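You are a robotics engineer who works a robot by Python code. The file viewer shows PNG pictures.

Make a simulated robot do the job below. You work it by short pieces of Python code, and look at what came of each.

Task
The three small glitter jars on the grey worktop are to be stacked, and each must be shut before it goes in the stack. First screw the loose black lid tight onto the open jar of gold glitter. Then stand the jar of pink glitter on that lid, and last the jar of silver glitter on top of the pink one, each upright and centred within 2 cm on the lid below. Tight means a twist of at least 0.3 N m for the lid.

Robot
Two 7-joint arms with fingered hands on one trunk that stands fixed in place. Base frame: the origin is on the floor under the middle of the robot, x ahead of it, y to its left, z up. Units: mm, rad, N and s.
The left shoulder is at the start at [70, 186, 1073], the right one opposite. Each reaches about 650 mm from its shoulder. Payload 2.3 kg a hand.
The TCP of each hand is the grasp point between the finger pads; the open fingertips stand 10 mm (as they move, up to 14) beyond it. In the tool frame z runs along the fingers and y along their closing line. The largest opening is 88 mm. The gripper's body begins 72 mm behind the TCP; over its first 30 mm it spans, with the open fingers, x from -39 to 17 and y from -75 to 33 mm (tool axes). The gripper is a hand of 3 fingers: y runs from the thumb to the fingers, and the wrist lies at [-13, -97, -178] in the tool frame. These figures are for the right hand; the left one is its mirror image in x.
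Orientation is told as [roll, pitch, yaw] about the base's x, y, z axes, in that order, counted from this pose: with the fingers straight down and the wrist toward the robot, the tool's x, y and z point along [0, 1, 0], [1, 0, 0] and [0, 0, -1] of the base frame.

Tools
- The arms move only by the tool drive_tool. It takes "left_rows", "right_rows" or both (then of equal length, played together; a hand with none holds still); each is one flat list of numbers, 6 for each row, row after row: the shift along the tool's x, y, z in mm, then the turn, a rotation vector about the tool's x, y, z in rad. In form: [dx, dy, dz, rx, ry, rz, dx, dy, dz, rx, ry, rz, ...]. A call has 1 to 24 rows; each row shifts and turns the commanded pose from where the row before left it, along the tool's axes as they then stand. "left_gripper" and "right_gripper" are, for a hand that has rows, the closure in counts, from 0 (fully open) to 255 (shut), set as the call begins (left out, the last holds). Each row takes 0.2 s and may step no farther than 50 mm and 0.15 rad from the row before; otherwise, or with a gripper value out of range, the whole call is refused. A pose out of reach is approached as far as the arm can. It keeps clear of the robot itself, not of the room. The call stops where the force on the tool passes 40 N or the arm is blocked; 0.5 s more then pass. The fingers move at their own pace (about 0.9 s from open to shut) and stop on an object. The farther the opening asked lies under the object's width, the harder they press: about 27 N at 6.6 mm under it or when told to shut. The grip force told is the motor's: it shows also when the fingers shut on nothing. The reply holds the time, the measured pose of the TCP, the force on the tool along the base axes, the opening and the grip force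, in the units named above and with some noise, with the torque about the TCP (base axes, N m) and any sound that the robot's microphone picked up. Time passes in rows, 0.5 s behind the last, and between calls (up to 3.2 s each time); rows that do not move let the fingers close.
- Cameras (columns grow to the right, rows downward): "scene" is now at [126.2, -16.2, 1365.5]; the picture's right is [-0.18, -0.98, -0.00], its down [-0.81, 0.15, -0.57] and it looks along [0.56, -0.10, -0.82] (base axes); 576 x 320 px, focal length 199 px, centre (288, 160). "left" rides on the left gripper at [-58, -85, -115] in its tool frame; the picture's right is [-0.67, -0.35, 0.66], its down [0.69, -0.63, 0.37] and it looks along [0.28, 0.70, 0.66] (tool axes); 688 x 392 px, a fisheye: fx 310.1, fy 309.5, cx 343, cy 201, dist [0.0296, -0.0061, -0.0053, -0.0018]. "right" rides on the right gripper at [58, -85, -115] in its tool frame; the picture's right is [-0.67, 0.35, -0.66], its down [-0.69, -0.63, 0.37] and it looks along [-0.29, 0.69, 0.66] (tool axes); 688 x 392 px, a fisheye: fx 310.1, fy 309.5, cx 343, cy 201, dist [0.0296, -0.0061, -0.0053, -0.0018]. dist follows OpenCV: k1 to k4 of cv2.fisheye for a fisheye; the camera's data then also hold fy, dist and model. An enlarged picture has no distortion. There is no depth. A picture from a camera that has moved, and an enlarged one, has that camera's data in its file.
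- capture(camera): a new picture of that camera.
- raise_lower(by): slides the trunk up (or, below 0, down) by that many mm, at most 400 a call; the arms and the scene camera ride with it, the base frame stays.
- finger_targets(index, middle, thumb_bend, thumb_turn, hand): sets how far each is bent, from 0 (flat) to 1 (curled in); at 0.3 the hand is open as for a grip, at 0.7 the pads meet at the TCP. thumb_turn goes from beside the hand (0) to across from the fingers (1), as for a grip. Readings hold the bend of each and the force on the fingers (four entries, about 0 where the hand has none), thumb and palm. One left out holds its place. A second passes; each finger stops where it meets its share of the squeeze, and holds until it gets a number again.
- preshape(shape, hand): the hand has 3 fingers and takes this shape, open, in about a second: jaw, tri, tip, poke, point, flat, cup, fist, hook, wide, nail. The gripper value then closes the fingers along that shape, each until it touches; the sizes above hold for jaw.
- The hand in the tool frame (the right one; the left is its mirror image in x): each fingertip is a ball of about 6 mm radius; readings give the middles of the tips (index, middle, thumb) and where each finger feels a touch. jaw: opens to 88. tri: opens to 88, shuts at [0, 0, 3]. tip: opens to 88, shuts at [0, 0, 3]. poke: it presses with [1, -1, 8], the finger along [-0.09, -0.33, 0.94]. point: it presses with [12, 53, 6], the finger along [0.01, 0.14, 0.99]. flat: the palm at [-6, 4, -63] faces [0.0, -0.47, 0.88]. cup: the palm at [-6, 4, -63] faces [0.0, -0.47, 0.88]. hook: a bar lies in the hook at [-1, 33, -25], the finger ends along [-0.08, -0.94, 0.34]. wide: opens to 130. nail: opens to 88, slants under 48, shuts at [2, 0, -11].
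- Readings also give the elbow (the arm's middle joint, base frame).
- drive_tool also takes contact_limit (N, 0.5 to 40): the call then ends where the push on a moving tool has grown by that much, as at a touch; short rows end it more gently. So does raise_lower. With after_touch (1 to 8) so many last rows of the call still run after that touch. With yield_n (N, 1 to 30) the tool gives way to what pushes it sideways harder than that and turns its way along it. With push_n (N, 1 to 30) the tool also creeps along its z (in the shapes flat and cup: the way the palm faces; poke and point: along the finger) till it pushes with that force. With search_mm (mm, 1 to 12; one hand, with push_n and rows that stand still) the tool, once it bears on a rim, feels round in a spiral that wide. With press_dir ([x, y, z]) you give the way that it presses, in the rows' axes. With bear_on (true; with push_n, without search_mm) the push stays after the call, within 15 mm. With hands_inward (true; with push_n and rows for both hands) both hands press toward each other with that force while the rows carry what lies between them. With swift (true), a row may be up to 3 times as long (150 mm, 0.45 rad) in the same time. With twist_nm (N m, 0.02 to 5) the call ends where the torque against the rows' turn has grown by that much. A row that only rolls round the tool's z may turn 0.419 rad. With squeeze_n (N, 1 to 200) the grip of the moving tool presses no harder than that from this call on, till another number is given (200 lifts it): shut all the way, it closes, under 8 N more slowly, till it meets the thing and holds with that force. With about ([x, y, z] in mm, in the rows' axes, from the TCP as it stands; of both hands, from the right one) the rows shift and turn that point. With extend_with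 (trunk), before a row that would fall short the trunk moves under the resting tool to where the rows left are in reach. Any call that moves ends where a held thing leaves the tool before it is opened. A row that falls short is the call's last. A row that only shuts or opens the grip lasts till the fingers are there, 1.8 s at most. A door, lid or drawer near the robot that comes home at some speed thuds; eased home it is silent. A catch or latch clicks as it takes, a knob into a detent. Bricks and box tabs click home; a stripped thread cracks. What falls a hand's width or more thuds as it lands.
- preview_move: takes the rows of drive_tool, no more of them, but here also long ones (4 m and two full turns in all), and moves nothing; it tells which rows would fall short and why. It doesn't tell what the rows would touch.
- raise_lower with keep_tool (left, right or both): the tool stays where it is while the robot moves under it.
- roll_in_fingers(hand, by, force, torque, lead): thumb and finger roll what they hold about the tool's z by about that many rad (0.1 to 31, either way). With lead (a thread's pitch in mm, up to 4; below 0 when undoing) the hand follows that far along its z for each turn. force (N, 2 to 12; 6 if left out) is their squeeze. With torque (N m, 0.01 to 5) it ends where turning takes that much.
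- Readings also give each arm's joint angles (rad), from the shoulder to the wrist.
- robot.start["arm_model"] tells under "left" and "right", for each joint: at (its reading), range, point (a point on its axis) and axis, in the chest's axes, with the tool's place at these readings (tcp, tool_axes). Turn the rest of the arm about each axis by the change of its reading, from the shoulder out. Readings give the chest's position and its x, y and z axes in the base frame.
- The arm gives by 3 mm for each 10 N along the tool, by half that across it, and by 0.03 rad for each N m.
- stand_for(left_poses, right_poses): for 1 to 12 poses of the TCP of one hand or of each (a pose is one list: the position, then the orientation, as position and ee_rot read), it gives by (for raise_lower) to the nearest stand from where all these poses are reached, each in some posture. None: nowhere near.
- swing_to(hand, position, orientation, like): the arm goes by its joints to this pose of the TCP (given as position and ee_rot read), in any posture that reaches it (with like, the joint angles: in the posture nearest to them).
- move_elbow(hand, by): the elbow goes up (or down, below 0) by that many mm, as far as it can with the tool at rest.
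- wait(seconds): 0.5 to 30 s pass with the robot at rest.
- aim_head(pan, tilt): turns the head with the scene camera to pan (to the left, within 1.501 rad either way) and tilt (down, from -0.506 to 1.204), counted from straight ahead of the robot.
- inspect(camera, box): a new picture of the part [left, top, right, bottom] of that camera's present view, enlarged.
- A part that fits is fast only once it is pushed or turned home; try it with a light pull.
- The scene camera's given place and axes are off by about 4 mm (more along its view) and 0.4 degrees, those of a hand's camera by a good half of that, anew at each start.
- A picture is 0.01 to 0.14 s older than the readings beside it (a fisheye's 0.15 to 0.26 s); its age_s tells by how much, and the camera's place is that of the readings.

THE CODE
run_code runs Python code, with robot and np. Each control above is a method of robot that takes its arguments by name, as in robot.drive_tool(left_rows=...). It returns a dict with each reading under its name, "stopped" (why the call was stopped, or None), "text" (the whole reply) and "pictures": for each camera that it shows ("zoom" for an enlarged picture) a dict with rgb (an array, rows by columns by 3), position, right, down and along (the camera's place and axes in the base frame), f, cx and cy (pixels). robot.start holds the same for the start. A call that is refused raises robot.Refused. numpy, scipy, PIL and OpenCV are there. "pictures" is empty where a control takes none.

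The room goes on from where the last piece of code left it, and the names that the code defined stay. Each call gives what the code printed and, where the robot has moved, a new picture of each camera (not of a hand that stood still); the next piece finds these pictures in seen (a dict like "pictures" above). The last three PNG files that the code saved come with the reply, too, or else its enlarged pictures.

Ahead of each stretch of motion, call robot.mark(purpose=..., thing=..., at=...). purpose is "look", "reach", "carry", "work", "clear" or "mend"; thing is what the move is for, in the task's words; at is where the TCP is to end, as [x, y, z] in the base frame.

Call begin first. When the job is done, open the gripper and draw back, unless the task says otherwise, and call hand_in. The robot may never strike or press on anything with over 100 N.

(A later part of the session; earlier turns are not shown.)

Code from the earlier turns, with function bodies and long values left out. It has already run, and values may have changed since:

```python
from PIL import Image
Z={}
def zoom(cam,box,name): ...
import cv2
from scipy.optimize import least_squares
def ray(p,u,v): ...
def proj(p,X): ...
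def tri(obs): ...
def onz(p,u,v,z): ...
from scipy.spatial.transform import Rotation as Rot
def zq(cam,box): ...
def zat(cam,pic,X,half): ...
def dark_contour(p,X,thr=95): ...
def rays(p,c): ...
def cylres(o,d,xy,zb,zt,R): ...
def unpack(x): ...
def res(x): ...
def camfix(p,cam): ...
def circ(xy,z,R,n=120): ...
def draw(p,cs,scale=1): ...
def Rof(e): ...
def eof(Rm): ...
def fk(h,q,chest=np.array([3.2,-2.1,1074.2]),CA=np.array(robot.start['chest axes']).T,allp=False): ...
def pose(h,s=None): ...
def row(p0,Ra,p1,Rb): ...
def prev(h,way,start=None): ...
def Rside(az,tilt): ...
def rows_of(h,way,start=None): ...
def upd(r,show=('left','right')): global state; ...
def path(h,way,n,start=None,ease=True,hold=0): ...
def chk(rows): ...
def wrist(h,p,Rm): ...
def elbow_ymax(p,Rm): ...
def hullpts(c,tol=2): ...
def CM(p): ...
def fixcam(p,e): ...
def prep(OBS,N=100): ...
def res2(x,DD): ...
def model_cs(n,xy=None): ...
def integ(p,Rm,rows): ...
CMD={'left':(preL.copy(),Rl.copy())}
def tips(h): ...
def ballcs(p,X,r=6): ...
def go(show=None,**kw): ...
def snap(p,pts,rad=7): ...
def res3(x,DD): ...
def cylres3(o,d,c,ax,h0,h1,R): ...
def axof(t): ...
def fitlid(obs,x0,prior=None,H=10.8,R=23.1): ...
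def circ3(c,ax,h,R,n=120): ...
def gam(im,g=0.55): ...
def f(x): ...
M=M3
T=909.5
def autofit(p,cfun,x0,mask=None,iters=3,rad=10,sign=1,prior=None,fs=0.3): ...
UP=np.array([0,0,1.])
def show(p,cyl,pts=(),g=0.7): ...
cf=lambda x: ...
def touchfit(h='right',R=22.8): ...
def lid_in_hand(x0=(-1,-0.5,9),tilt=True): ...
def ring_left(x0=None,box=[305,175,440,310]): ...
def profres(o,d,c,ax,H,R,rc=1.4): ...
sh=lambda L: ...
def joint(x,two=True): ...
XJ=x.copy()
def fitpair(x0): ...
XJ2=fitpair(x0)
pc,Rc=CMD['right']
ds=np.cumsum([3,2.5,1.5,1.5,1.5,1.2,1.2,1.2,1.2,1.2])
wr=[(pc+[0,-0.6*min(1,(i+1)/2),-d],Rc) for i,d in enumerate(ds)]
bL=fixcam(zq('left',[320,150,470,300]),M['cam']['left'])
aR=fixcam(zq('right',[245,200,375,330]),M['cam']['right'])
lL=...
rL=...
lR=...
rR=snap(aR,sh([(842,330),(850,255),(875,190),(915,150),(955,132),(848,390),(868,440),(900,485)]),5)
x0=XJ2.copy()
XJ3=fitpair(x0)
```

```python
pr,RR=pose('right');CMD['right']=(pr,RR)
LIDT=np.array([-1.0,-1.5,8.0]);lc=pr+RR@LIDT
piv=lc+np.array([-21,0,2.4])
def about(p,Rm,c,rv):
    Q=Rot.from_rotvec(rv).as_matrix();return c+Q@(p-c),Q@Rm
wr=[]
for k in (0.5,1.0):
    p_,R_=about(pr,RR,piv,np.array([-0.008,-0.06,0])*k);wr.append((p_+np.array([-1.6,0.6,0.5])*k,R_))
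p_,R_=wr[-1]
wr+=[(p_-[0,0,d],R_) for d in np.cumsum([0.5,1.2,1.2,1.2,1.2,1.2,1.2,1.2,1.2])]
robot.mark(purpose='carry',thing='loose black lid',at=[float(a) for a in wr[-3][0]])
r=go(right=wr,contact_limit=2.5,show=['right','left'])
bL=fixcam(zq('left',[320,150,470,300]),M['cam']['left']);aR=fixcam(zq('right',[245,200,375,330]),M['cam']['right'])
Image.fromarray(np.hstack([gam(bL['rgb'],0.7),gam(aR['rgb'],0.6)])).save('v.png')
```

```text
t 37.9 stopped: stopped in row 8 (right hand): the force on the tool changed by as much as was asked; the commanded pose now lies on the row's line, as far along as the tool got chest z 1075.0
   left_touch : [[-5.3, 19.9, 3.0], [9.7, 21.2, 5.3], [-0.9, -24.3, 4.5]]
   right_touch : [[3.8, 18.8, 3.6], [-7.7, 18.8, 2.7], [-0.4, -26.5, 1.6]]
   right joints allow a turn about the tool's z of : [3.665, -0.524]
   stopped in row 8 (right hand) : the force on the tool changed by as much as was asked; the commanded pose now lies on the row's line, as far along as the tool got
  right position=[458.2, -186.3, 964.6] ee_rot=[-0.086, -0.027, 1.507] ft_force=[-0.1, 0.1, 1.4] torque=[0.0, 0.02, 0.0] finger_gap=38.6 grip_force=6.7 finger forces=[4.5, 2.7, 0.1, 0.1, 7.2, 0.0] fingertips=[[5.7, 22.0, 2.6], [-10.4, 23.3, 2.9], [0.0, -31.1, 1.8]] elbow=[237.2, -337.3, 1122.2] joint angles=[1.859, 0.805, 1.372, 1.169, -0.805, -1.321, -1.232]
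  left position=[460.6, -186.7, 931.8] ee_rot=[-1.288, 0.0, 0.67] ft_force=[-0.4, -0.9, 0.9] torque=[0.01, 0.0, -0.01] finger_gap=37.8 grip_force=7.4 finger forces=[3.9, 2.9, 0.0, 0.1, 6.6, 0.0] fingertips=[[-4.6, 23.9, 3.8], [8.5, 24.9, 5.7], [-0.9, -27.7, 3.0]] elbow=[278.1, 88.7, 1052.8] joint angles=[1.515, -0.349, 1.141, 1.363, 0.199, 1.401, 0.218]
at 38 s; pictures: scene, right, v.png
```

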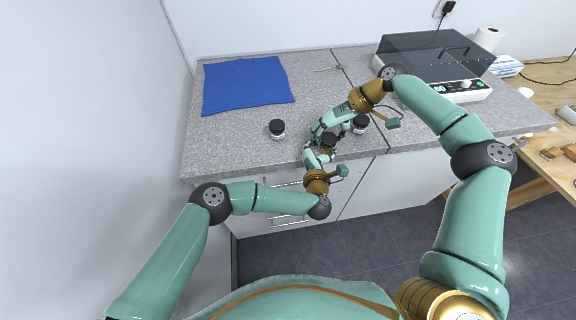

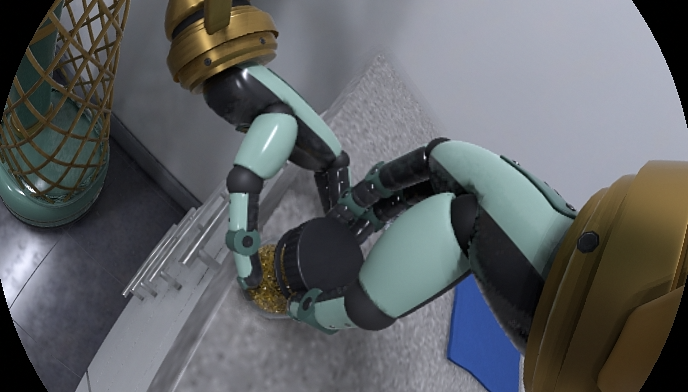

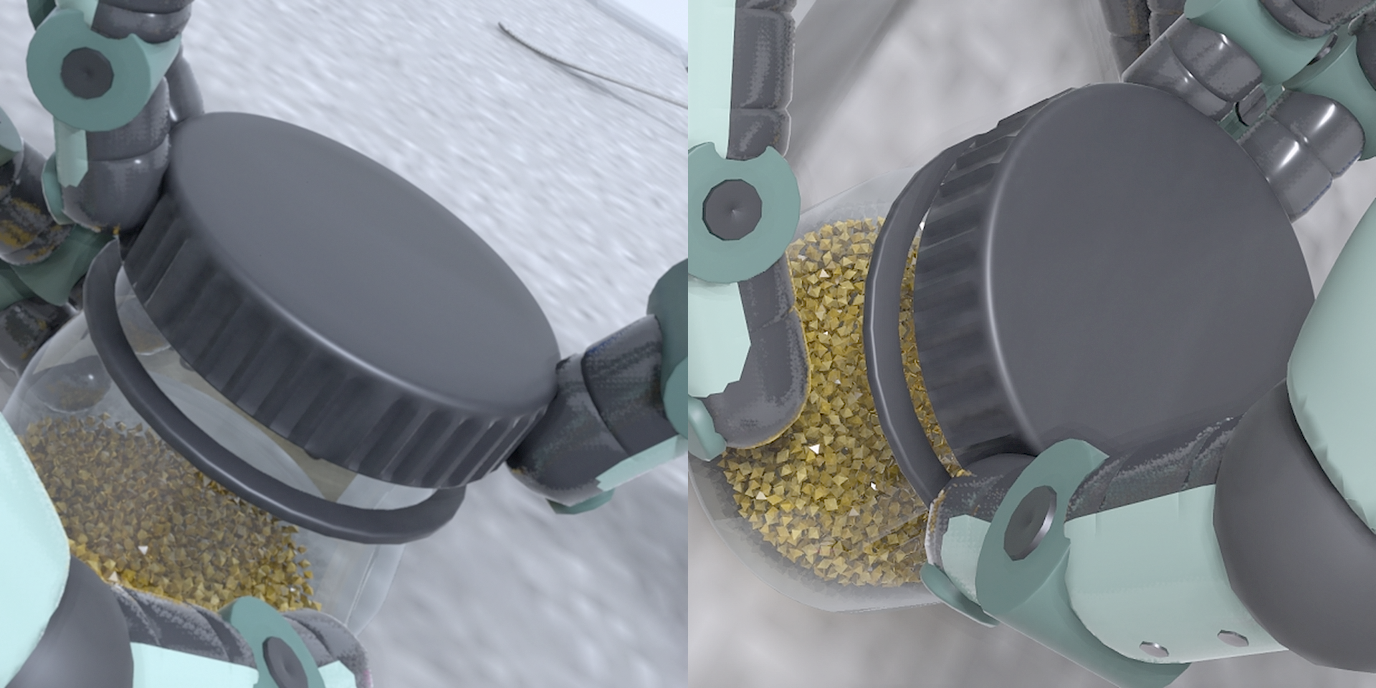

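```python
lL=snap(bL,[(122,262),(138,296),(178,343),(228,388),(285,430),(345,464),(400,483),(450,488),(490,478),(215,112),(260,114),(310,130),(365,158),(425,198),(480,245),(525,292),(553,340)],6)
rL=snap(bL,[(84,300),(98,350),(135,405),(185,455),(250,503),(320,534),(380,544),(430,535),(462,503),(92,260),(105,243)],6)
lR=snap(aR,sh([(914,300),(922,380),(940,440),(922,235),(950,165),(985,130),(1035,103),(1303,245),(1312,290),(1238,143),(1263,178)]),4)
rR=snap(aR,sh([(863,320),(872,250),(897,190),(930,157),(868,385),(885,440),(912,485)]),5)
x0=XJ3.copy();x0[2]-=3;x0[3]=0;XJ4=fitpair(x0)
```

```text
lid [ 460.5 -189.1  957.5] tilt [-0.015  0.016] ring [ 460.7 -189.1  950.7] [-0.013  0.01 ] off [-0.5 -0.  -0.5] H,R [10.72 23.24] res 0.65
lid in tool [-2.4 -2.8  6.8] ring-lid [ 0.1  0.  -6.8]
at 38 s; pictures: v.png
```

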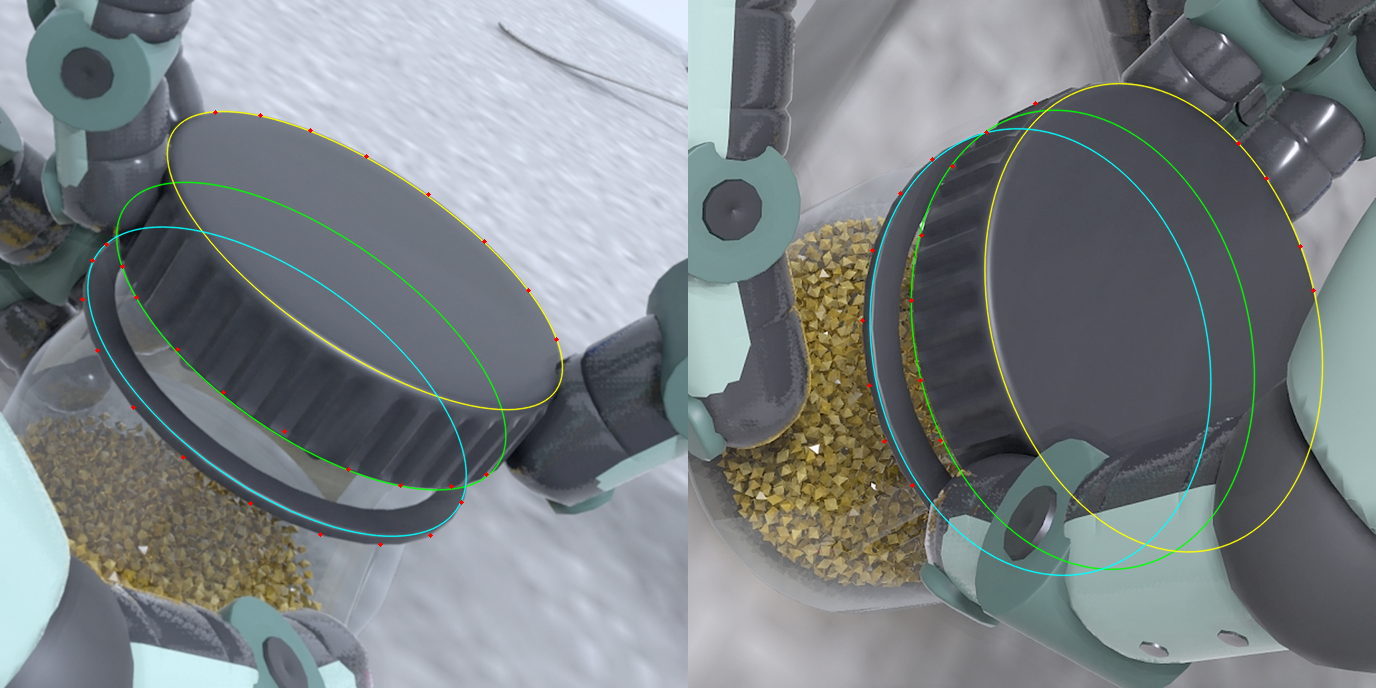

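```python
pr,RR=pose('right');CMD['right']=(pr,RR)
LIDT=np.array([-2.0,-2.6,7.0]);lc=pr+RR@LIDT
steps=np.r_[0.06,0.11,np.full(20,0.147),0.11,0.06];print(steps.sum())
wr=[about(pr,RR,lc,np.array([0,0,-a])) for a in np.cumsum(steps)]
print(chk(rows_of('right',wr)))
pv=robot.preview_move(right_rows=rows_of('right',wr))['text'];print(pv)
assert pv.startswith('every')
robot.mark(purpose='work',thing='loose black lid',at=[float(a) for a in wr[-1][0]])
r=go(right=wr,push_n=3,twist_nm=0.25,squeeze_n=10,show=['right','left'])
bL=fixcam(zq('left',[320,150,470,300]),M['cam']['left']);aR=fixcam(zq('right',[245,200,375,330]),M['cam']['right'])
Image.fromarray(np.hstack([gam(bL['rgb'],0.7),gam(aR['rgb'],0.6)])).save('v.png')
```

```text
3.28
(24, np.float64(0.5), np.float64(0.147))
every row is in reach
right fingertips at the last pose, as now bent (base frame): [[465.0, -216.0, 962.0], [449.0, -213.0, 964.0], [470.0, -162.0, 962.0]]
t 43.2 stopped: None chest z 1076.0
   left_touch : [[-5.3, 21.3, 3.2], [10.2, 21.6, 5.1], [-0.3, -23.2, 3.6]]
   right_touch : [[2.6, 19.0, 2.2], [-7.5, 19.2, 3.1], [0.1, -25.8, 2.0]]
   right joints allow a turn about the tool's z of : [0.0, -3.316]
  right position=[463.8, -192.1, 962.3] ee_rot=[-0.081, -0.028, -1.774] ft_force=[-0.8, -3.5, 2.8] torque=[-0.03, 0.02, 0.06] finger_gap=37.6 grip_force=10.0 finger forces=[7.8, 5.5, 0.0, 0.0, 9.5, 0.0] fingertips=[[5.2, 22.4, 2.9], [-8.0, 23.2, 3.0], [0.6, -28.3, 2.7]] elbow=[283.8, -175.0, 1153.3] joint angles=[2.009, 0.0, 0.689, 0.747, -1.124, -1.871, 2.168]
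  left position=[460.7, -185.8, 931.9] ee_rot=[-1.288, 0.0, 0.67] ft_force=[-1.0, 3.4, 0.9] torque=[-0.04, -0.01, -0.07] finger_gap=38.0 grip_force=7.0 finger forces=[4.1, 3.6, 0.0, 0.0, 6.4, 0.1] fingertips=[[-4.6, 23.9, 3.8], [10.2, 26.0, 4.5], [0.5, -27.9, 2.8]] elbow=[277.6, 86.0, 1056.9] joint angles=[1.515, -0.353, 1.141, 1.36, 0.201, 1.4, 0.216]
at 43 s; pictures: scene, right, v.png
```

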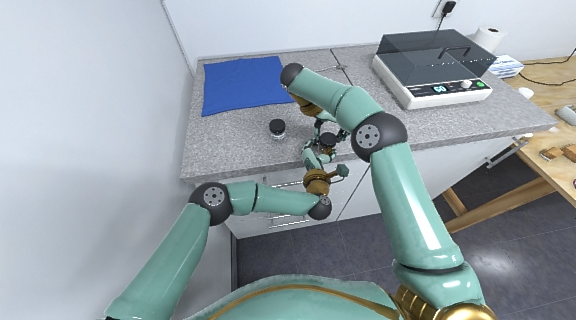

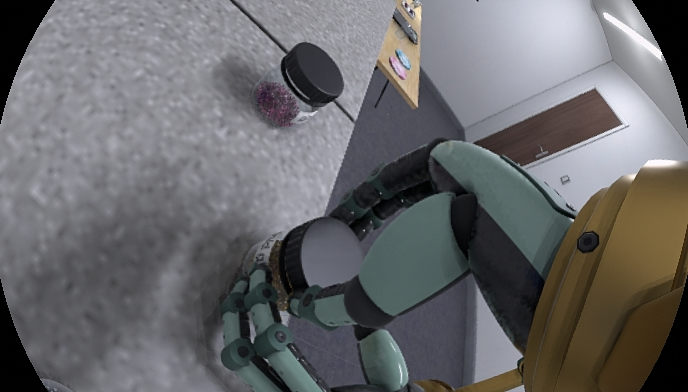

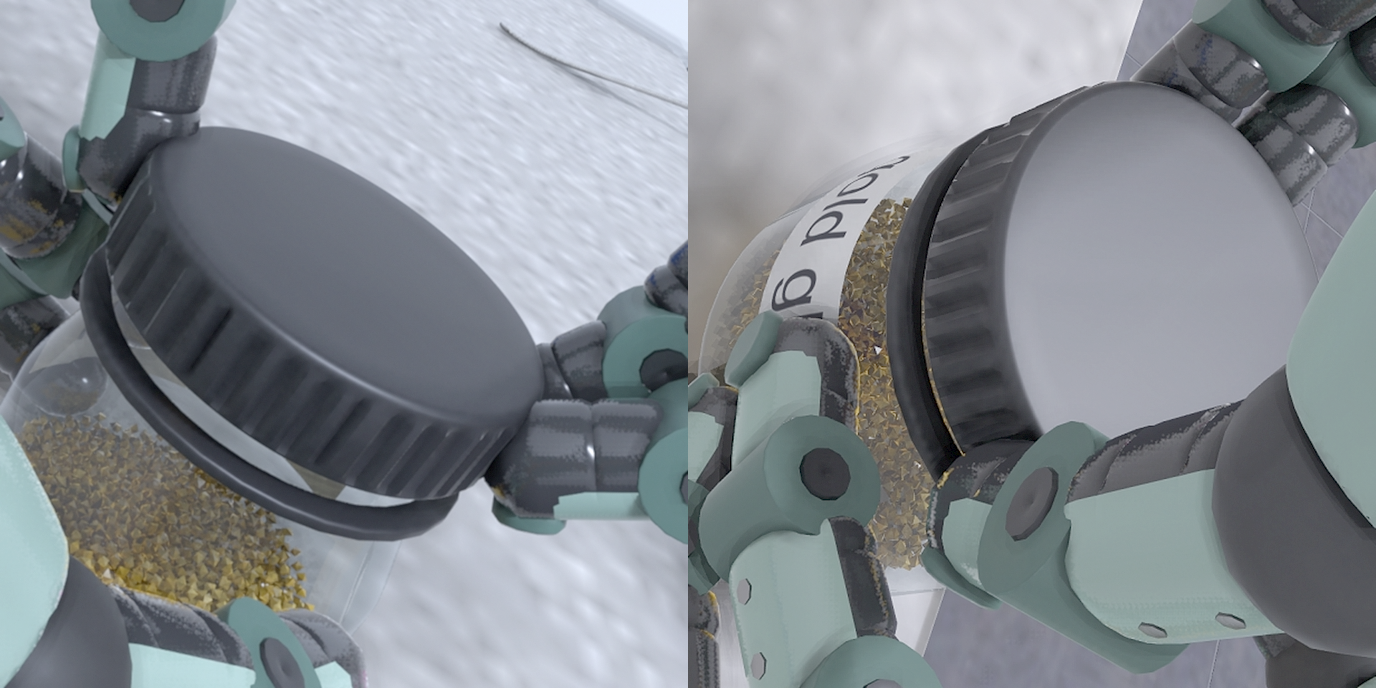

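```python
lL=snap(bL,[(108,275),(125,310),(165,355),(215,400),(272,441),(332,474),(390,495),(440,499),(475,486),(205,127),(250,130),(300,147),(355,176),(415,216),(470,265),(512,312),(538,355)],5)
rL=snap(bL,[(80,300),(94,350),(131,404),(181,453),(246,500),(316,531),(376,541),(426,531),(455,503),(88,262)],5)
def fitleft(x0):
    def f(x):
        oL,dl=rays(bL,lL);_,dr=rays(bL,rL);ax=axof(x[3:5])
        return np.r_[profres(oL,dl,x[:3]+ax*x[5],ax,10.72,23.24)/0.15,cylres3(oL,dr,x[:3],ax,-1.3,0,23.15)/0.15]
    s=least_squares(f,x0,loss='soft_l1');print('ring',s.x[:3].round(1),'tilt',s.x[3:5].round(3),'lid above ring',s.x[5].round(2),np.abs(s.fun).mean().round(2));return s.x
xx=fitleft([460.7,-189,950.7,0,0,5])
print('shut jars: lid above ring',M['zt']-M['H']-M['zr'])
pp,Rm=pose('right');print((Rm.T@(xx[:3]+[0,0,xx[5]]-pp)).round(1))
```

```text
ring [ 461.3 -188.7  950.6] tilt [0.004 0.008] lid above ring 4.79 0.94
shut jars: lid above ring 3.206953352002529
[-2.5 -3.   7.1]
at 43 s; pictures: none, as the robot has not moved
```

```python
pr,RR=pose('right');CMD['right']=(pr,RR)
lc2=pr+RR@np.array([-2.3,-2.8,7.0]);print(lc,lc2)
cxy=(lc[:2]+lc2[:2])/2
Y1=1.5;ya=-1.774
tg=np.r_[cxy,963.8]-Rof([0,0,Y1])@np.array([-1.0,-1.8,0])
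mid=np.r_[cxy,966.5]
st=np.array([0.2,0.33,0.38,0.38,0.38,0.38,0.38,0.38,0.3,0.1]);st*= (Y1-0.06-ya)/st.sum()
wr=[(pr+[0,0,0.8],RR),(mid,Rof([0,0,ya]))]+[(mid,Rof([0,0,ya+a])) for a in np.cumsum(st)]+[(tg,Rof([0,0,Y1]))]
print(chk(rows_of('right',wr)))
pv=robot.preview_move(right_rows=rows_of('right',wr))['text'];print(pv)
assert pv.startswith('every')
robot.mark(purpose='reach',thing='loose black lid',at=[float(a) for a in tg])
r=go(right=wr,right_gripper=72,show=['right','left'])
aR=fixcam(zq('right',[268,200,383,315]),M['cam']['right']);pp,Rm=pose('right')
cf=lambda x:(x[:3],UP,0,10.6,23.15)
x,pts,e=autofit(aR,cf,np.r_[cxy,955.5],mask=lambda u:u[1]<480-0.75*max(0,u[0]-250) and u[0]<560,rad=20,prior=lambda x:[(x[2]-955.5)/1.0])
print(x.round(1),e,'tool',(Rm.T@(x-pp)).round(1))
bL=fixcam(zq('left',[310,130,490,310]),M['cam']['left'])
Image.fromarray(np.hstack([gam(bL['rgb'],0.7),show(aR,cf(x),pts)])).save('v.png')
```

```text
[ 460.6346002  -188.87586473  957.72994594] [ 461.52645434 -188.96795786  955.43331942]
(13, np.float64(5.4), np.float64(0.38))
every row is in reach
right fingertips at the last pose, as now bent (base frame): [[457.0, -165.0, 960.0], [470.0, -164.0, 960.0], [457.0, -216.0, 960.0]]
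t 47.4 stopped: None chest z 1074.3
   left_touch : [[-5.4, 20.1, 3.2], [9.9, 21.6, 5.6], [0.4, -24.3, 3.6]]
   right_touch : [None, [-7.6, 37.6, 9.5], None]
   right joints allow a turn about the tool's z of : [3.491, -0.349]
  right position=[460.2, -185.9, 963.0] ee_rot=[0.002, -0.004, 1.494] ft_force=[0.0, -0.4, 0.6] torque=[0.03, -0.01, 0.02] finger_gap=65.2 grip_force=0.1 finger forces=[0.0, 0.0, 0.1, 0.1, 0.0, 0.0] fingertips=[[4.9, 37.4, 4.1], [-9.8, 37.2, 5.3], [0.0, -37.2, 2.8]] elbow=[252.3, -316.9, 1128.8] joint angles=[1.901, 0.7, 1.239, 1.011, -0.688, -1.391, -1.269]
  left position=[460.3, -188.6, 930.9] ee_rot=[-1.289, 0.002, 0.669] ft_force=[0.2, 0.3, 0.0] torque=[-0.03, 0.01, 0.03] finger_gap=38.1 grip_force=7.0 finger forces=[3.6, 2.9, 0.1, 0.0, 6.5, 0.0] fingertips=[[-6.1, 23.1, 3.8], [9.9, 25.7, 2.7], [0.5, -27.9, 2.8]] elbow=[278.8, 88.4, 1053.4] joint angles=[1.515, -0.351, 1.141, 1.363, 0.199, 1.401, 0.218]
[ 458.9 -194.6  959.5] 0.053165040693517795 tool [ 0.6 -8.7  3.4]
at 47 s; pictures: scene, right, v.png
```

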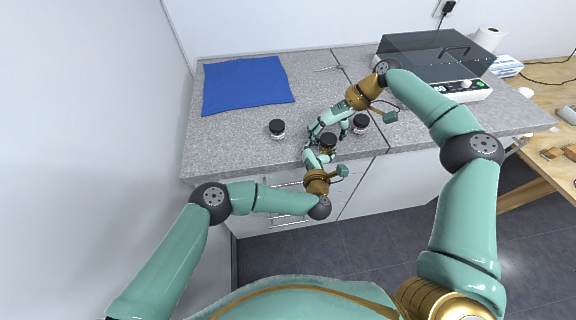

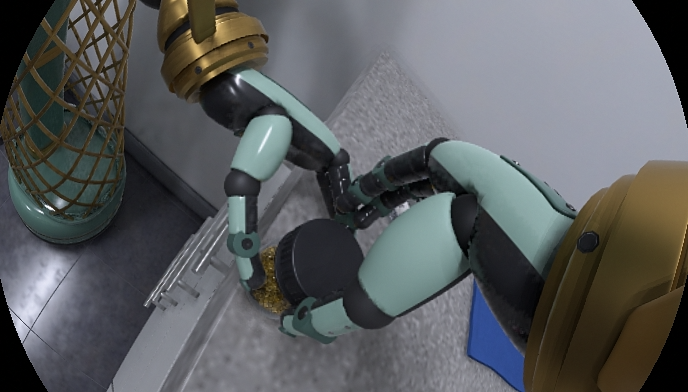

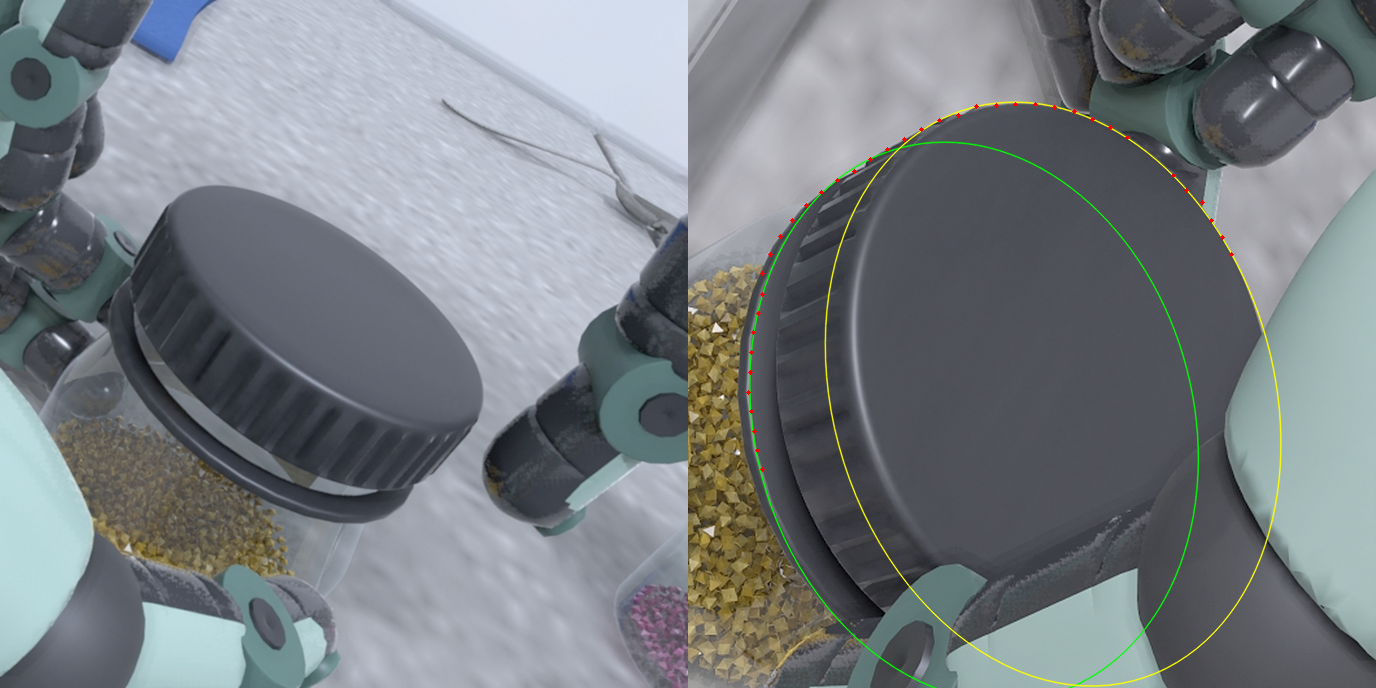

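```python
lR=snap(aR,sh([(776,370),(785,450),(810,525),(850,585),(785,290),(810,220),(850,172),(1010,102),(1060,107),(1110,127),(1205,207),(1232,255),(1255,310),(960,112)]),5)
o,d=rays(aR,lR)
s=least_squares(lambda x:profres(o,d,x,UP,10.72,23.24),[461,-190,955.5],loss='soft_l1',f_scale=0.2);print(s.x.round(1),np.abs(s.fun).mean().round(2),'tool',(Rm.T@(s.x-pp)).round(1))
lL=snap(bL,[(133,295),(148,328),(185,368),(228,407),(280,445),(330,474),(380,490),(420,488),(215,186),(260,192),(310,211),(360,240),(410,278),(450,320),(478,368),(481,410),(178,198),(150,238)],5)
rL=snap(bL,[(110,320),(122,365),(155,410),(200,454),(250,490),(305,515),(355,522),(395,513)],5)
xx=fitleft([460.7,-189,950.7,0,0,5])
print(tips('right').round(1),tips('left').round(1))
```

```text
[ 461.5 -190.2  955.5] 0.17 tool [-1.6 -4.2  7.5]
ring [ 462.2 -190.5  949.6] tilt [ 0.008 -0.004] lid above ring 5.08 2.45
[[ 458.2 -148.2  959.1]
 [ 472.8 -149.5  957.8]
 [ 457.3 -223.   960.1]] [[ 481.7 -178.5  935.7]
 [ 480.3 -172.5  920.6]
 [ 440.  -207.9  929.7]]
at 47 s; pictures: none, as the robot has not moved
```

```python
pr,RR=pose('right');CMD['right']=(pr,RR);CMD['left']=pose('left')
tg=pr+RR@np.array([-0.5,-2.2,-1.0])
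robot.mark(purpose='reach',thing='loose black lid',at=[float(a) for a in tg])
r=go(right=[(tg,RR)]*4,left=[CMD['left']]*4,right_gripper=255,left_gripper=255,squeeze_n=20)
touchfit()
bL=fixcam(zq('left',[310,130,490,310]),M['cam']['left']);aR=fixcam(zq('right',[245,200,375,330]),M['cam']['right'])
Image.fromarray(np.hstack([gam(bL['rgb'],0.7),gam(aR['rgb'],0.6)])).save('v.png')
```

```text
t 48.7 stopped: None chest z 1074.3
   left_mean force : [-0.32, -0.25, 1.05]
   left_touch : [[-4.6, 19.8, 3.0], [8.9, 22.2, 3.8], [-2.1, -23.0, 2.9]]
   right_mean force : [-0.02, 0.28, -0.04]
   right_touch : [[2.9, 19.2, 2.7], [-9.3, 20.1, 3.1], [-0.4, -25.1, 1.9]]
   left joints allow a turn about the tool's z of : [3.665, -4.189]
   right joints allow a turn about the tool's z of : [3.491, -0.175]
  left position=[460.5, -188.8, 931.0] ee_rot=[-1.287, -0.001, 0.666] ft_force=[0.0, -0.7, 1.1] torque=[0.05, 0.02, 0.0] finger_gap=34.4 grip_force=19.8 finger forces=[12.2, 7.8, 0.0, 0.0, 19.5, 0.0] fingertips=[[-5.1, 22.8, 2.9], [9.3, 24.8, 2.8], [-1.3, -27.1, 3.2]] elbow=[278.8, 88.4, 1053.4] joint angles=[1.515, -0.351, 1.141, 1.361, 0.201, 1.4, 0.216]
  right position=[461.1, -188.4, 962.9] ee_rot=[0.002, -0.004, 1.496] ft_force=[0.4, 0.8, 0.5] torque=[0.0, 0.01, 0.02] finger_gap=42.5 grip_force=10.2 finger forces=[1.2, 0.4, 0.1, 0.0, 0.7, 0.0] fingertips=[[5.4, 24.1, 3.9], [-9.2, 24.7, 4.0], [-0.3, -31.0, 2.9]] elbow=[252.3, -316.9, 1128.8] joint angles=[1.899, 0.702, 1.239, 1.0, -0.684, -1.4, -1.276]
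touch centre [-4.4 -2.4] [0.  0.2 0.2]
at 49 s; pictures: scene, right, left, v.png
```

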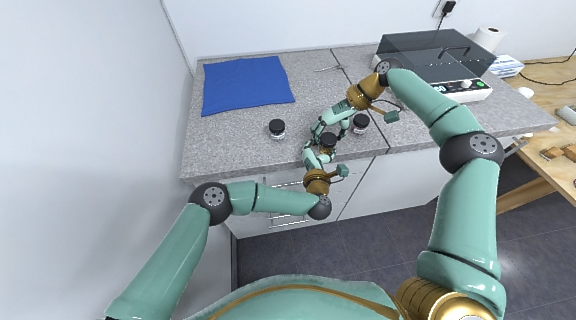

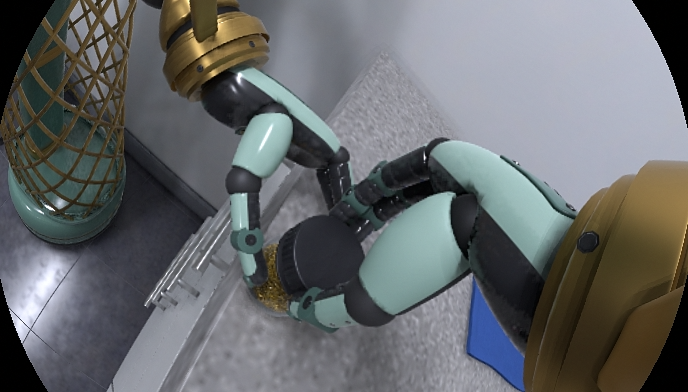

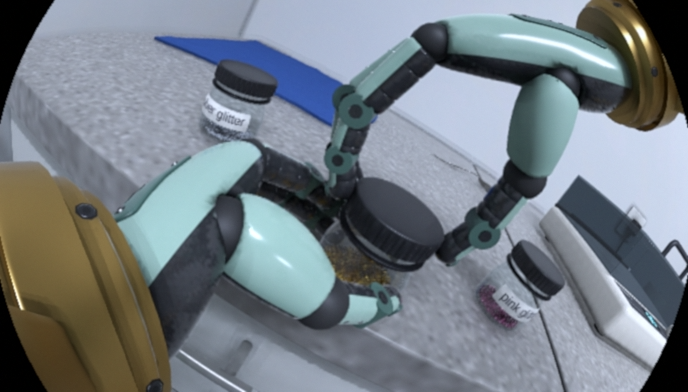

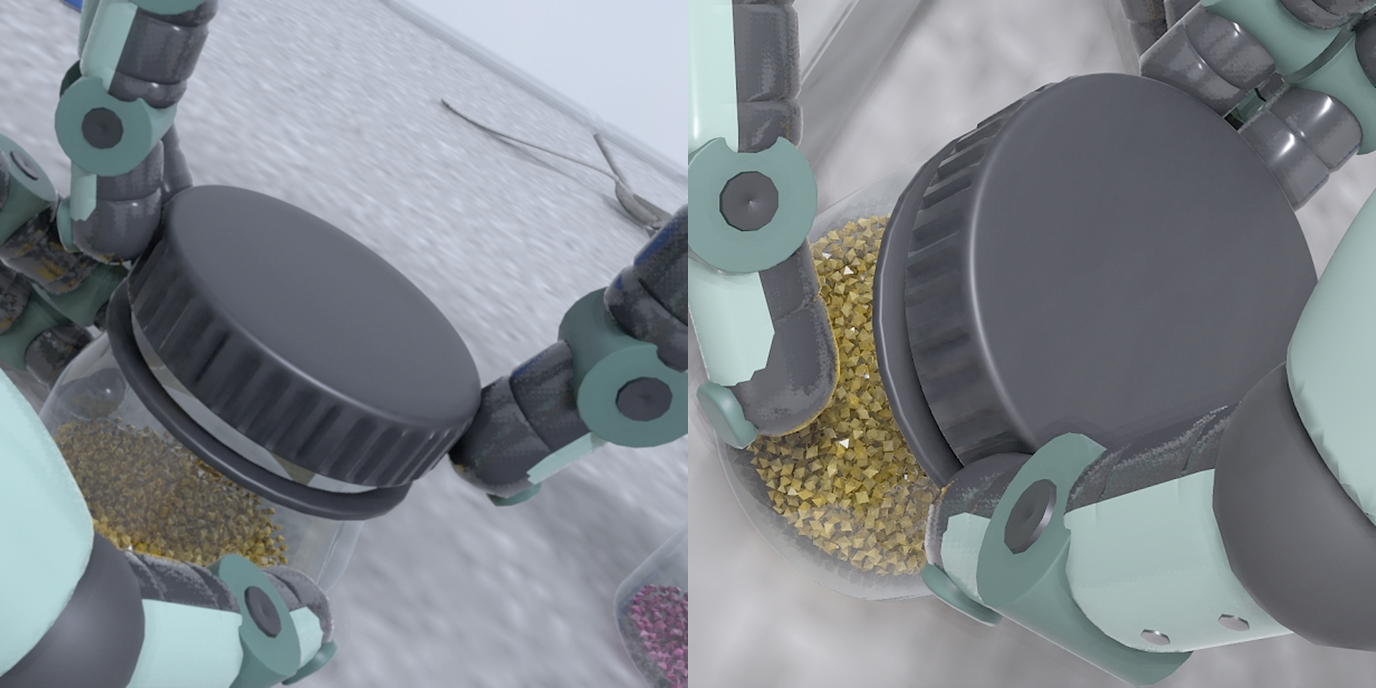

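```python
pr,RR=pose('right');CMD['right']=(pr,RR)
LIDT=np.array([-1.8,-2.0,7.0]);lc=pr+RR@LIDT
steps=np.r_[0.07,np.full(13,0.147),0.12,0.1,np.full(8,0.075)];print(steps.sum())
wr=[about(pr,RR,lc,np.array([0,0,-a])) for a in np.cumsum(steps)]
pv=robot.preview_move(right_rows=rows_of('right',wr))['text'];print(pv)
assert pv.startswith('every')
robot.mark(purpose='work',thing='loose black lid',at=[float(a) for a in wr[-1][0]])
r=go(right=wr,push_n=2.5,twist_nm=0.33,show=['right','left'])
bL=fixcam(zq('left',[310,130,490,310]),M['cam']['left']);aR=fixcam(zq('right',[245,200,375,330]),M['cam']['right'])
Image.fromarray(np.hstack([gam(bL['rgb'],0.7),gam(aR['rgb'],0.6)])).save('v.png')
```

```text
2.801
every row is in reach
right fingertips at the last pose, as now bent (base frame): [[475.0, -215.0, 960.0], [461.0, -220.0, 960.0], [455.0, -163.0, 960.0]]
t 51.6 stopped: stopped in row 12 (right hand): the torque grew by the amount asked; the commanded pose is now the measured one chest z 1076.1
   left_touch : [[-4.8, 20.1, 4.5], [8.4, 21.9, 4.5], [0.6, -22.4, 4.6]]
   right_touch : [[4.4, 20.3, 2.7], [-9.0, 20.3, 2.7], [-2.3, -25.0, 0.5]]
   right joints allow a turn about the tool's z of : [1.92, -1.745]
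   stopped in row 12 (right hand) : the torque grew by the amount asked; the commanded pose is now the measured one
  right position=[464.5, -189.1, 961.4] ee_rot=[0.009, -0.008, 0.004] ft_force=[2.7, -1.5, 0.2] torque=[0.02, -0.06, 0.25] finger_gap=35.4 grip_force=20.8 finger forces=[13.9, 8.0, 0.0, 0.0, 18.6, 0.0] fingertips=[[5.0, 22.1, 3.6], [-9.9, 24.3, 2.6], [-2.1, -28.4, 2.7]] elbow=[198.8, -301.9, 1229.4] joint angles=[2.56, 0.572, 0.463, 1.874, -1.515, -0.613, 1.108]
  left position=[458.9, -188.9, 931.1] ee_rot=[-1.29, 0.001, 0.649] ft_force=[-1.3, 2.2, 3.2] torque=[-0.06, 0.04, -0.22] finger_gap=33.8 grip_force=19.5 finger forces=[12.1, 6.6, 0.1, 0.1, 21.5, 0.0] fingertips=[[-5.7, 23.2, 4.4], [9.1, 24.1, 3.0], [-0.3, -27.4, 1.4]] elbow=[277.9, 90.0, 1056.3] joint angles=[1.52, -0.34, 1.14, 1.368, 0.195, 1.379, 0.216]
at 52 s; pictures: scene, right, v.png
```

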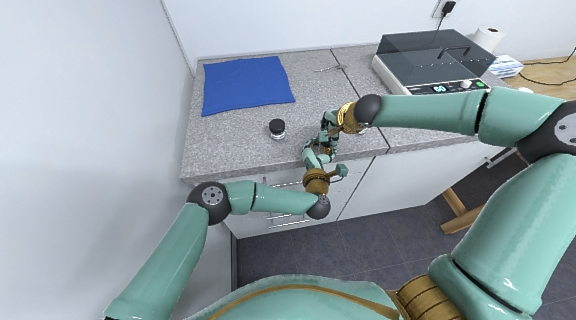

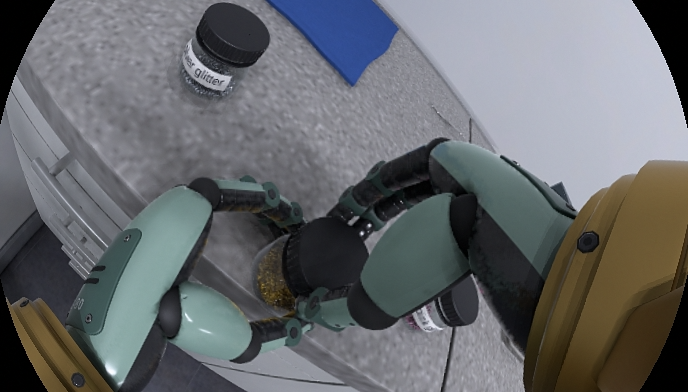

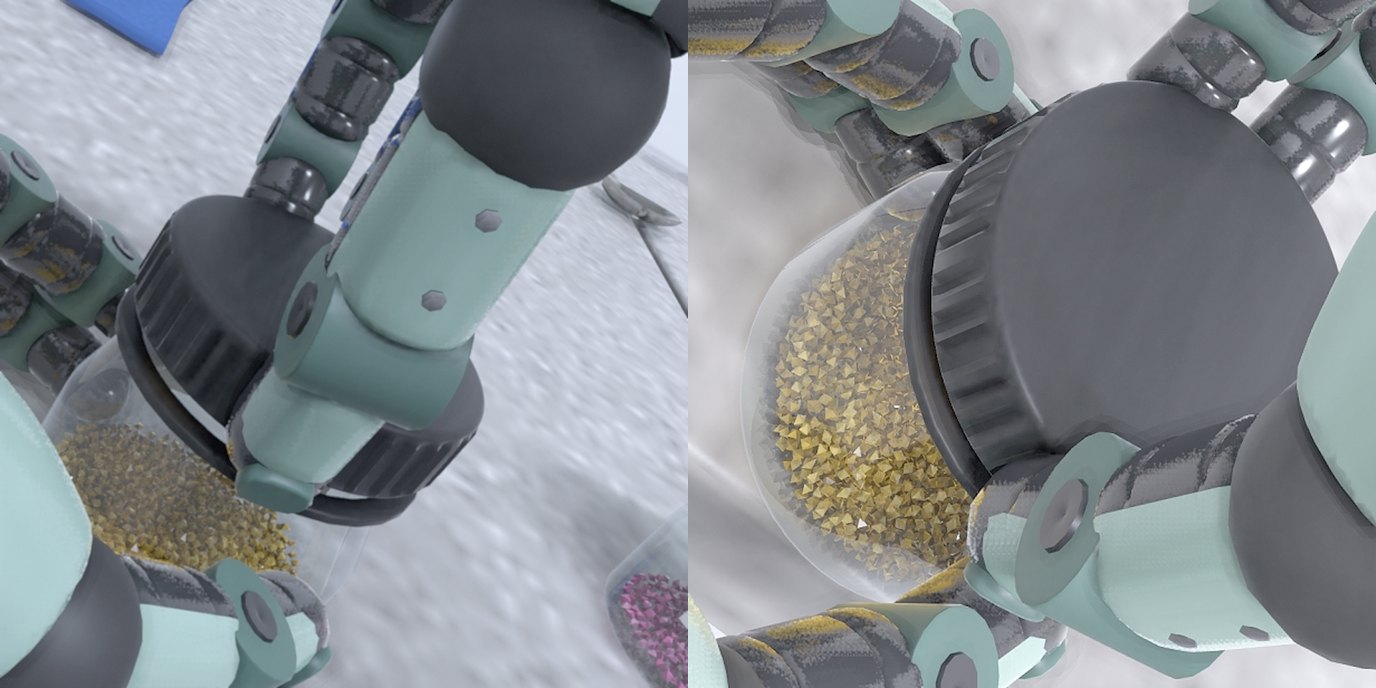

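```python
pr,RR=pose('right');CMD['right']=(pr,RR)
lc=pr+RR@np.array([-2.5,-2.0,7.0])
wr=[about(pr,RR,lc,np.array([0,0,-a])) for a in np.cumsum(np.full(16,0.035))]
robot.mark(purpose='work',thing='loose black lid',at=[float(a) for a in pr])
r=go(right=wr,twist_nm=0.27,show=['right','left'])
bL2=fixcam(zq('left',[310,130,490,310]),M['cam']['left']);aR2=fixcam(zq('right',[245,200,375,330]),M['cam']['right'])
Image.fromarray(np.hstack([gam(bL2['rgb'],0.7),gam(aR2['rgb'],0.6)])).save('v.png')
```

```text
t 56.4 stopped: stopped in row 11 (right hand): the torque grew by the amount asked; the commanded pose is now the measured one chest z 1076.0
   left_touch : [[-5.1, 21.2, 4.4], [8.3, 21.8, 4.1], [-0.1, -21.9, 2.2]]
   right_touch : [[4.6, 20.4, 3.4], [-7.7, 19.8, 3.1], [0.9, -25.4, 2.3]]
   right joints allow a turn about the tool's z of : [1.571, -2.094]
   stopped in row 11 (right hand) : the torque grew by the amount asked; the commanded pose is now the measured one
  right position=[463.9, -188.4, 961.0] ee_rot=[0.005, -0.005, -0.329] ft_force=[0.8, -0.8, 0.0] torque=[0.01, -0.03, 0.43] finger_gap=35.4 grip_force=20.1 finger forces=[14.5, 7.0, 0.1, 0.0, 18.4, 0.0] fingertips=[[6.4, 22.0, 2.5], [-8.6, 23.5, 2.8], [1.5, -27.2, 1.6]] elbow=[205.0, -262.7, 1246.1] joint angles=[2.567, 0.396, 0.44, 1.868, -1.518, -0.742, 1.529]
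  left position=[458.7, -189.1, 931.1] ee_rot=[-1.288, 0.001, 0.627] ft_force=[0.1, -0.2, -0.7] torque=[-0.03, -0.05, -0.44] finger_gap=34.0 grip_force=19.9 finger forces=[12.3, 7.1, 0.0, 0.1, 19.4, 0.0] fingertips=[[-4.8, 24.1, 3.7], [8.5, 25.0, 3.9], [-1.4, -26.3, 2.2]] elbow=[279.3, 93.5, 1055.5] joint angles=[1.525, -0.328, 1.136, 1.384, 0.188, 1.36, 0.216]
at 56 s; pictures: scene, right, v.png
```

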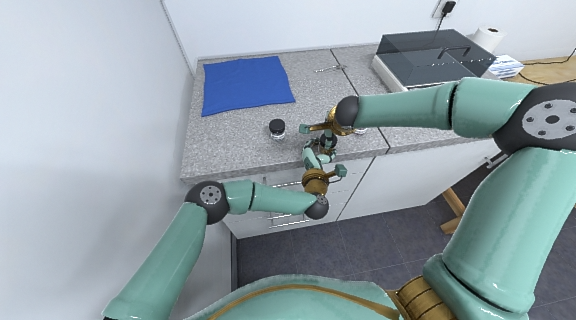

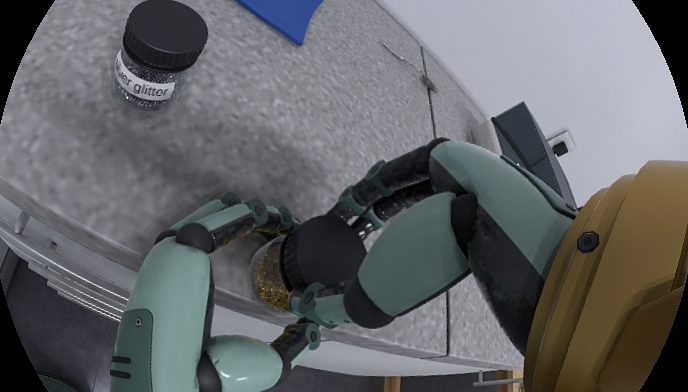

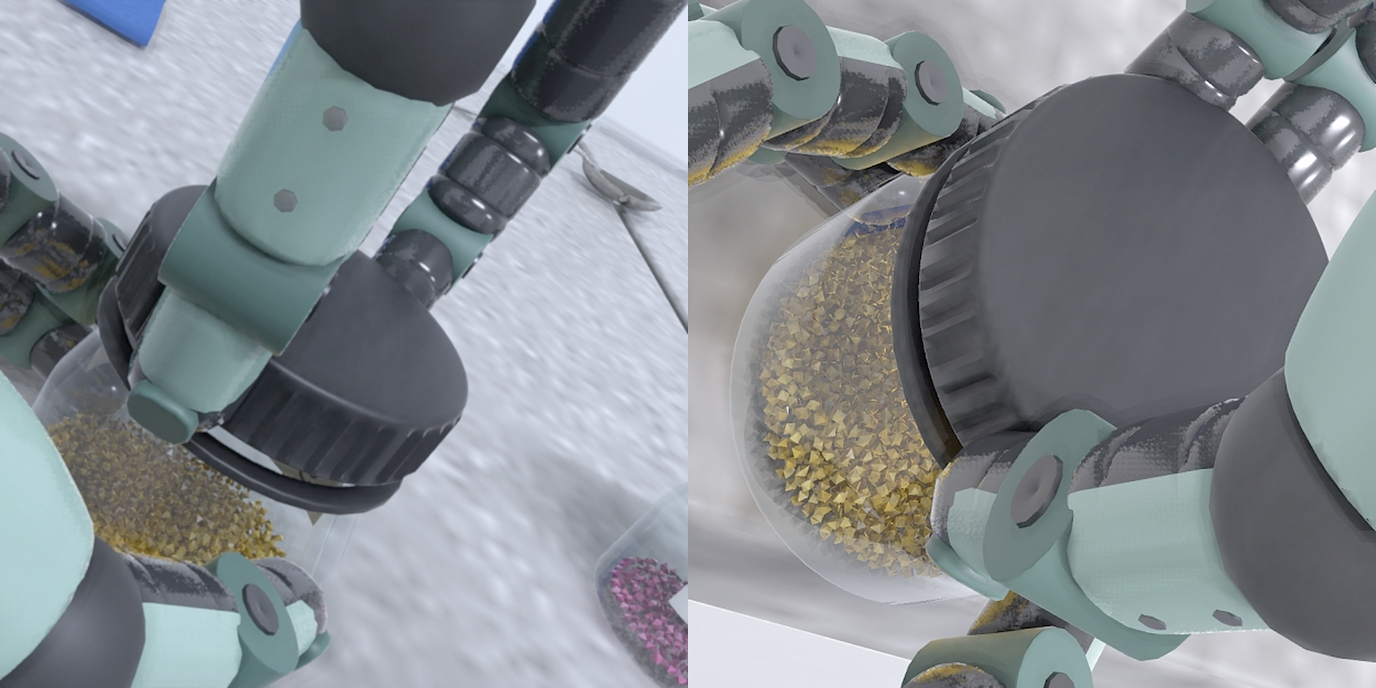

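```python
for cam,k,pts in [('right','r0',[(220,503),(430,686)]),('left','l0',[(155,686),(430,463)]),('scene','s0',[(105,318),(330,285)])]:
    print(cam,[onz(fixcam(Z[k],M['cam'][cam]),*q,T).round(0)[:2].tolist() for q in pts])
sc=fixcam(zq('scene',[295,122,360,170]),M['cam']['scene']);rr=fixcam(zq('right',[150,170,400,391]),M['cam']['right'])
pp,Rm=pose('right');gl=pp+Rm@np.array([-2,-2,7.5]);print(gl)
edge=np.c_[np.full(50,443),np.linspace(-300,-60,50),np.full(50,T)]
cs=[(circ(gl[:2],T,22),(0,255,0)),(edge,(255,0,0))]
i1=draw(sc,cs,2);i2=draw(rr,cs)
Image.fromarray(i1).save('v.png');Image.fromarray(i2).save('v2.png')
```

```text
right [[444.0, -174.0], [443.0, -297.0]]
left [[443.0, -31.0], [443.0, -201.0]]
scene [[443.0, -65.0], [443.0, -193.0]]
[ 461.40875779 -189.62316611  953.48018771]
at 56 s; pictures: v.png, v2.png
```

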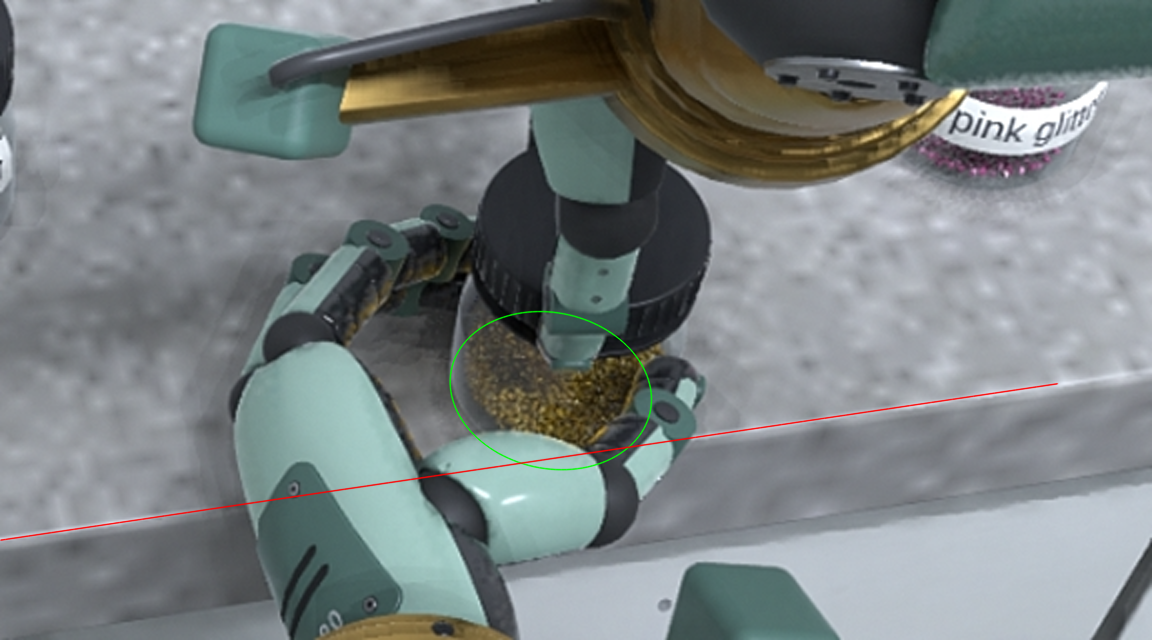

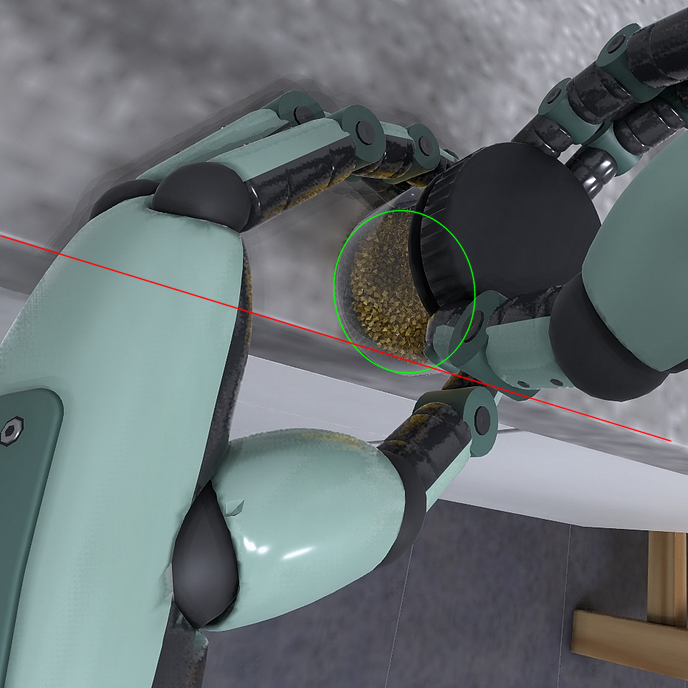

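```python
pr,RR=pose('right');CMD['right']=(pr,RR)
pl,RL=CMD['left']
YP=-0.33;Rp=Rof([0,0,YP])
hp=np.r_[M['xy']['pink'],981]-Rp@np.array([-1,-1.8,0])
wr=[(pr+[0,0,0.5],RR),(pr+[0,0,7],RR)]+path('right',[(pr+[3,-6,26],Rp),([495,-255,994],Rp),(hp,Rp)],9,start=(pr+[0,0,7],RR))
wl=[(pl,RL)]*4+path('left',[(pl+[14,0,0],RL)],5,start=(pl,RL),hold=2)
print(chk(rows_of('right',wr)),len(wl),[w[0].round(0).tolist() for w in wr])
pv=robot.preview_move(left_rows=rows_of('left',wl,start=CMD['left']),right_rows=rows_of('right',wr))['text'];print(pv)
assert pv.startswith('every')
robot.mark(purpose='reach',thing='jar of pink glitter',at=[float(a) for a in hp])
r=go(right=wr,left=wl,right_gripper=50,squeeze_n=9)
bL=fixcam(zq('left',[310,140,480,310]),M['cam']['left']);aR=fixcam(zq('right',[245,200,375,330]),M['cam']['right'])
Image.fromarray(np.hstack([gam(bL['rgb'],0.7),gam(aR['rgb'],0.6)])).save('v.png')
```

```text
(11, np.float64(25.8), np.float64(0.005)) 11 [[464.0, -188.0, 962.0], [464.0, -188.0, 968.0], [465.0, -190.0, 977.0], [467.0, -195.0, 987.0], [475.0, -211.0, 991.0], [485.0, -235.0, 993.0], [496.0, -257.0, 994.0], [506.0, -277.0, 992.0], [515.0, -295.0, 987.0], [521.0, -306.0, 983.0], [523.0, -310.0, 981.0]]
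every row is in reach
left fingertips at the last pose, as now bent (base frame): [[496.0, -179.0, 935.0], [495.0, -175.0, 922.0], [454.0, -206.0, 932.0]]
right fingertips at the last pose, as now bent (base frame): [[545.0, -313.0, 978.0], [542.0, -328.0, 978.0], [496.0, -301.0, 979.0]]
t 59.8 stopped: None chest z 1077.4
   left_touch : [[-4.4, 19.5, 3.9], [8.9, 21.2, 4.0], [-0.4, -23.9, 1.6]]
   left joints allow a turn about the tool's z of : [4.189, -4.363]
   right joints allow a turn about the tool's z of : [1.047, -1.047]
  left position=[472.9, -189.8, 931.2] ee_rot=[-1.286, 0.002, 0.641] ft_force=[0.8, -0.2, 2.2] torque=[-0.03, 0.01, -0.01] finger_gap=37.4 grip_force=9.7 finger forces=[6.0, 4.4, 0.0, 0.1, 9.8, 0.0] fingertips=[[-5.0, 22.7, 2.7], [9.4, 23.9, 3.9], [0.6, -28.4, 3.3]] elbow=[277.6, 87.6, 1053.7] joint angles=[1.517, -0.34, 1.133, 1.302, 0.192, 1.307, 0.208]
  right position=[521.6, -312.6, 979.6] ee_rot=[0.0, 0.0, -0.342] ft_force=[-0.7, -0.2, 0.3] torque=[-0.01, 0.01, 0.0] finger_gap=71.5 grip_force=0.2 finger forces=[0.0, 0.1, 0.0, 0.0, 0.0, 0.1] fingertips=[[4.8, 41.0, 4.5], [-8.8, 41.2, 2.9], [1.0, -42.4, 3.0]] elbow=[210.5, -317.6, 1199.7] joint angles=[2.391, 0.656, 0.475, 1.333, -1.292, -0.798, 0.803]
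at 60 s; pictures: scene, right, left, v.png
```

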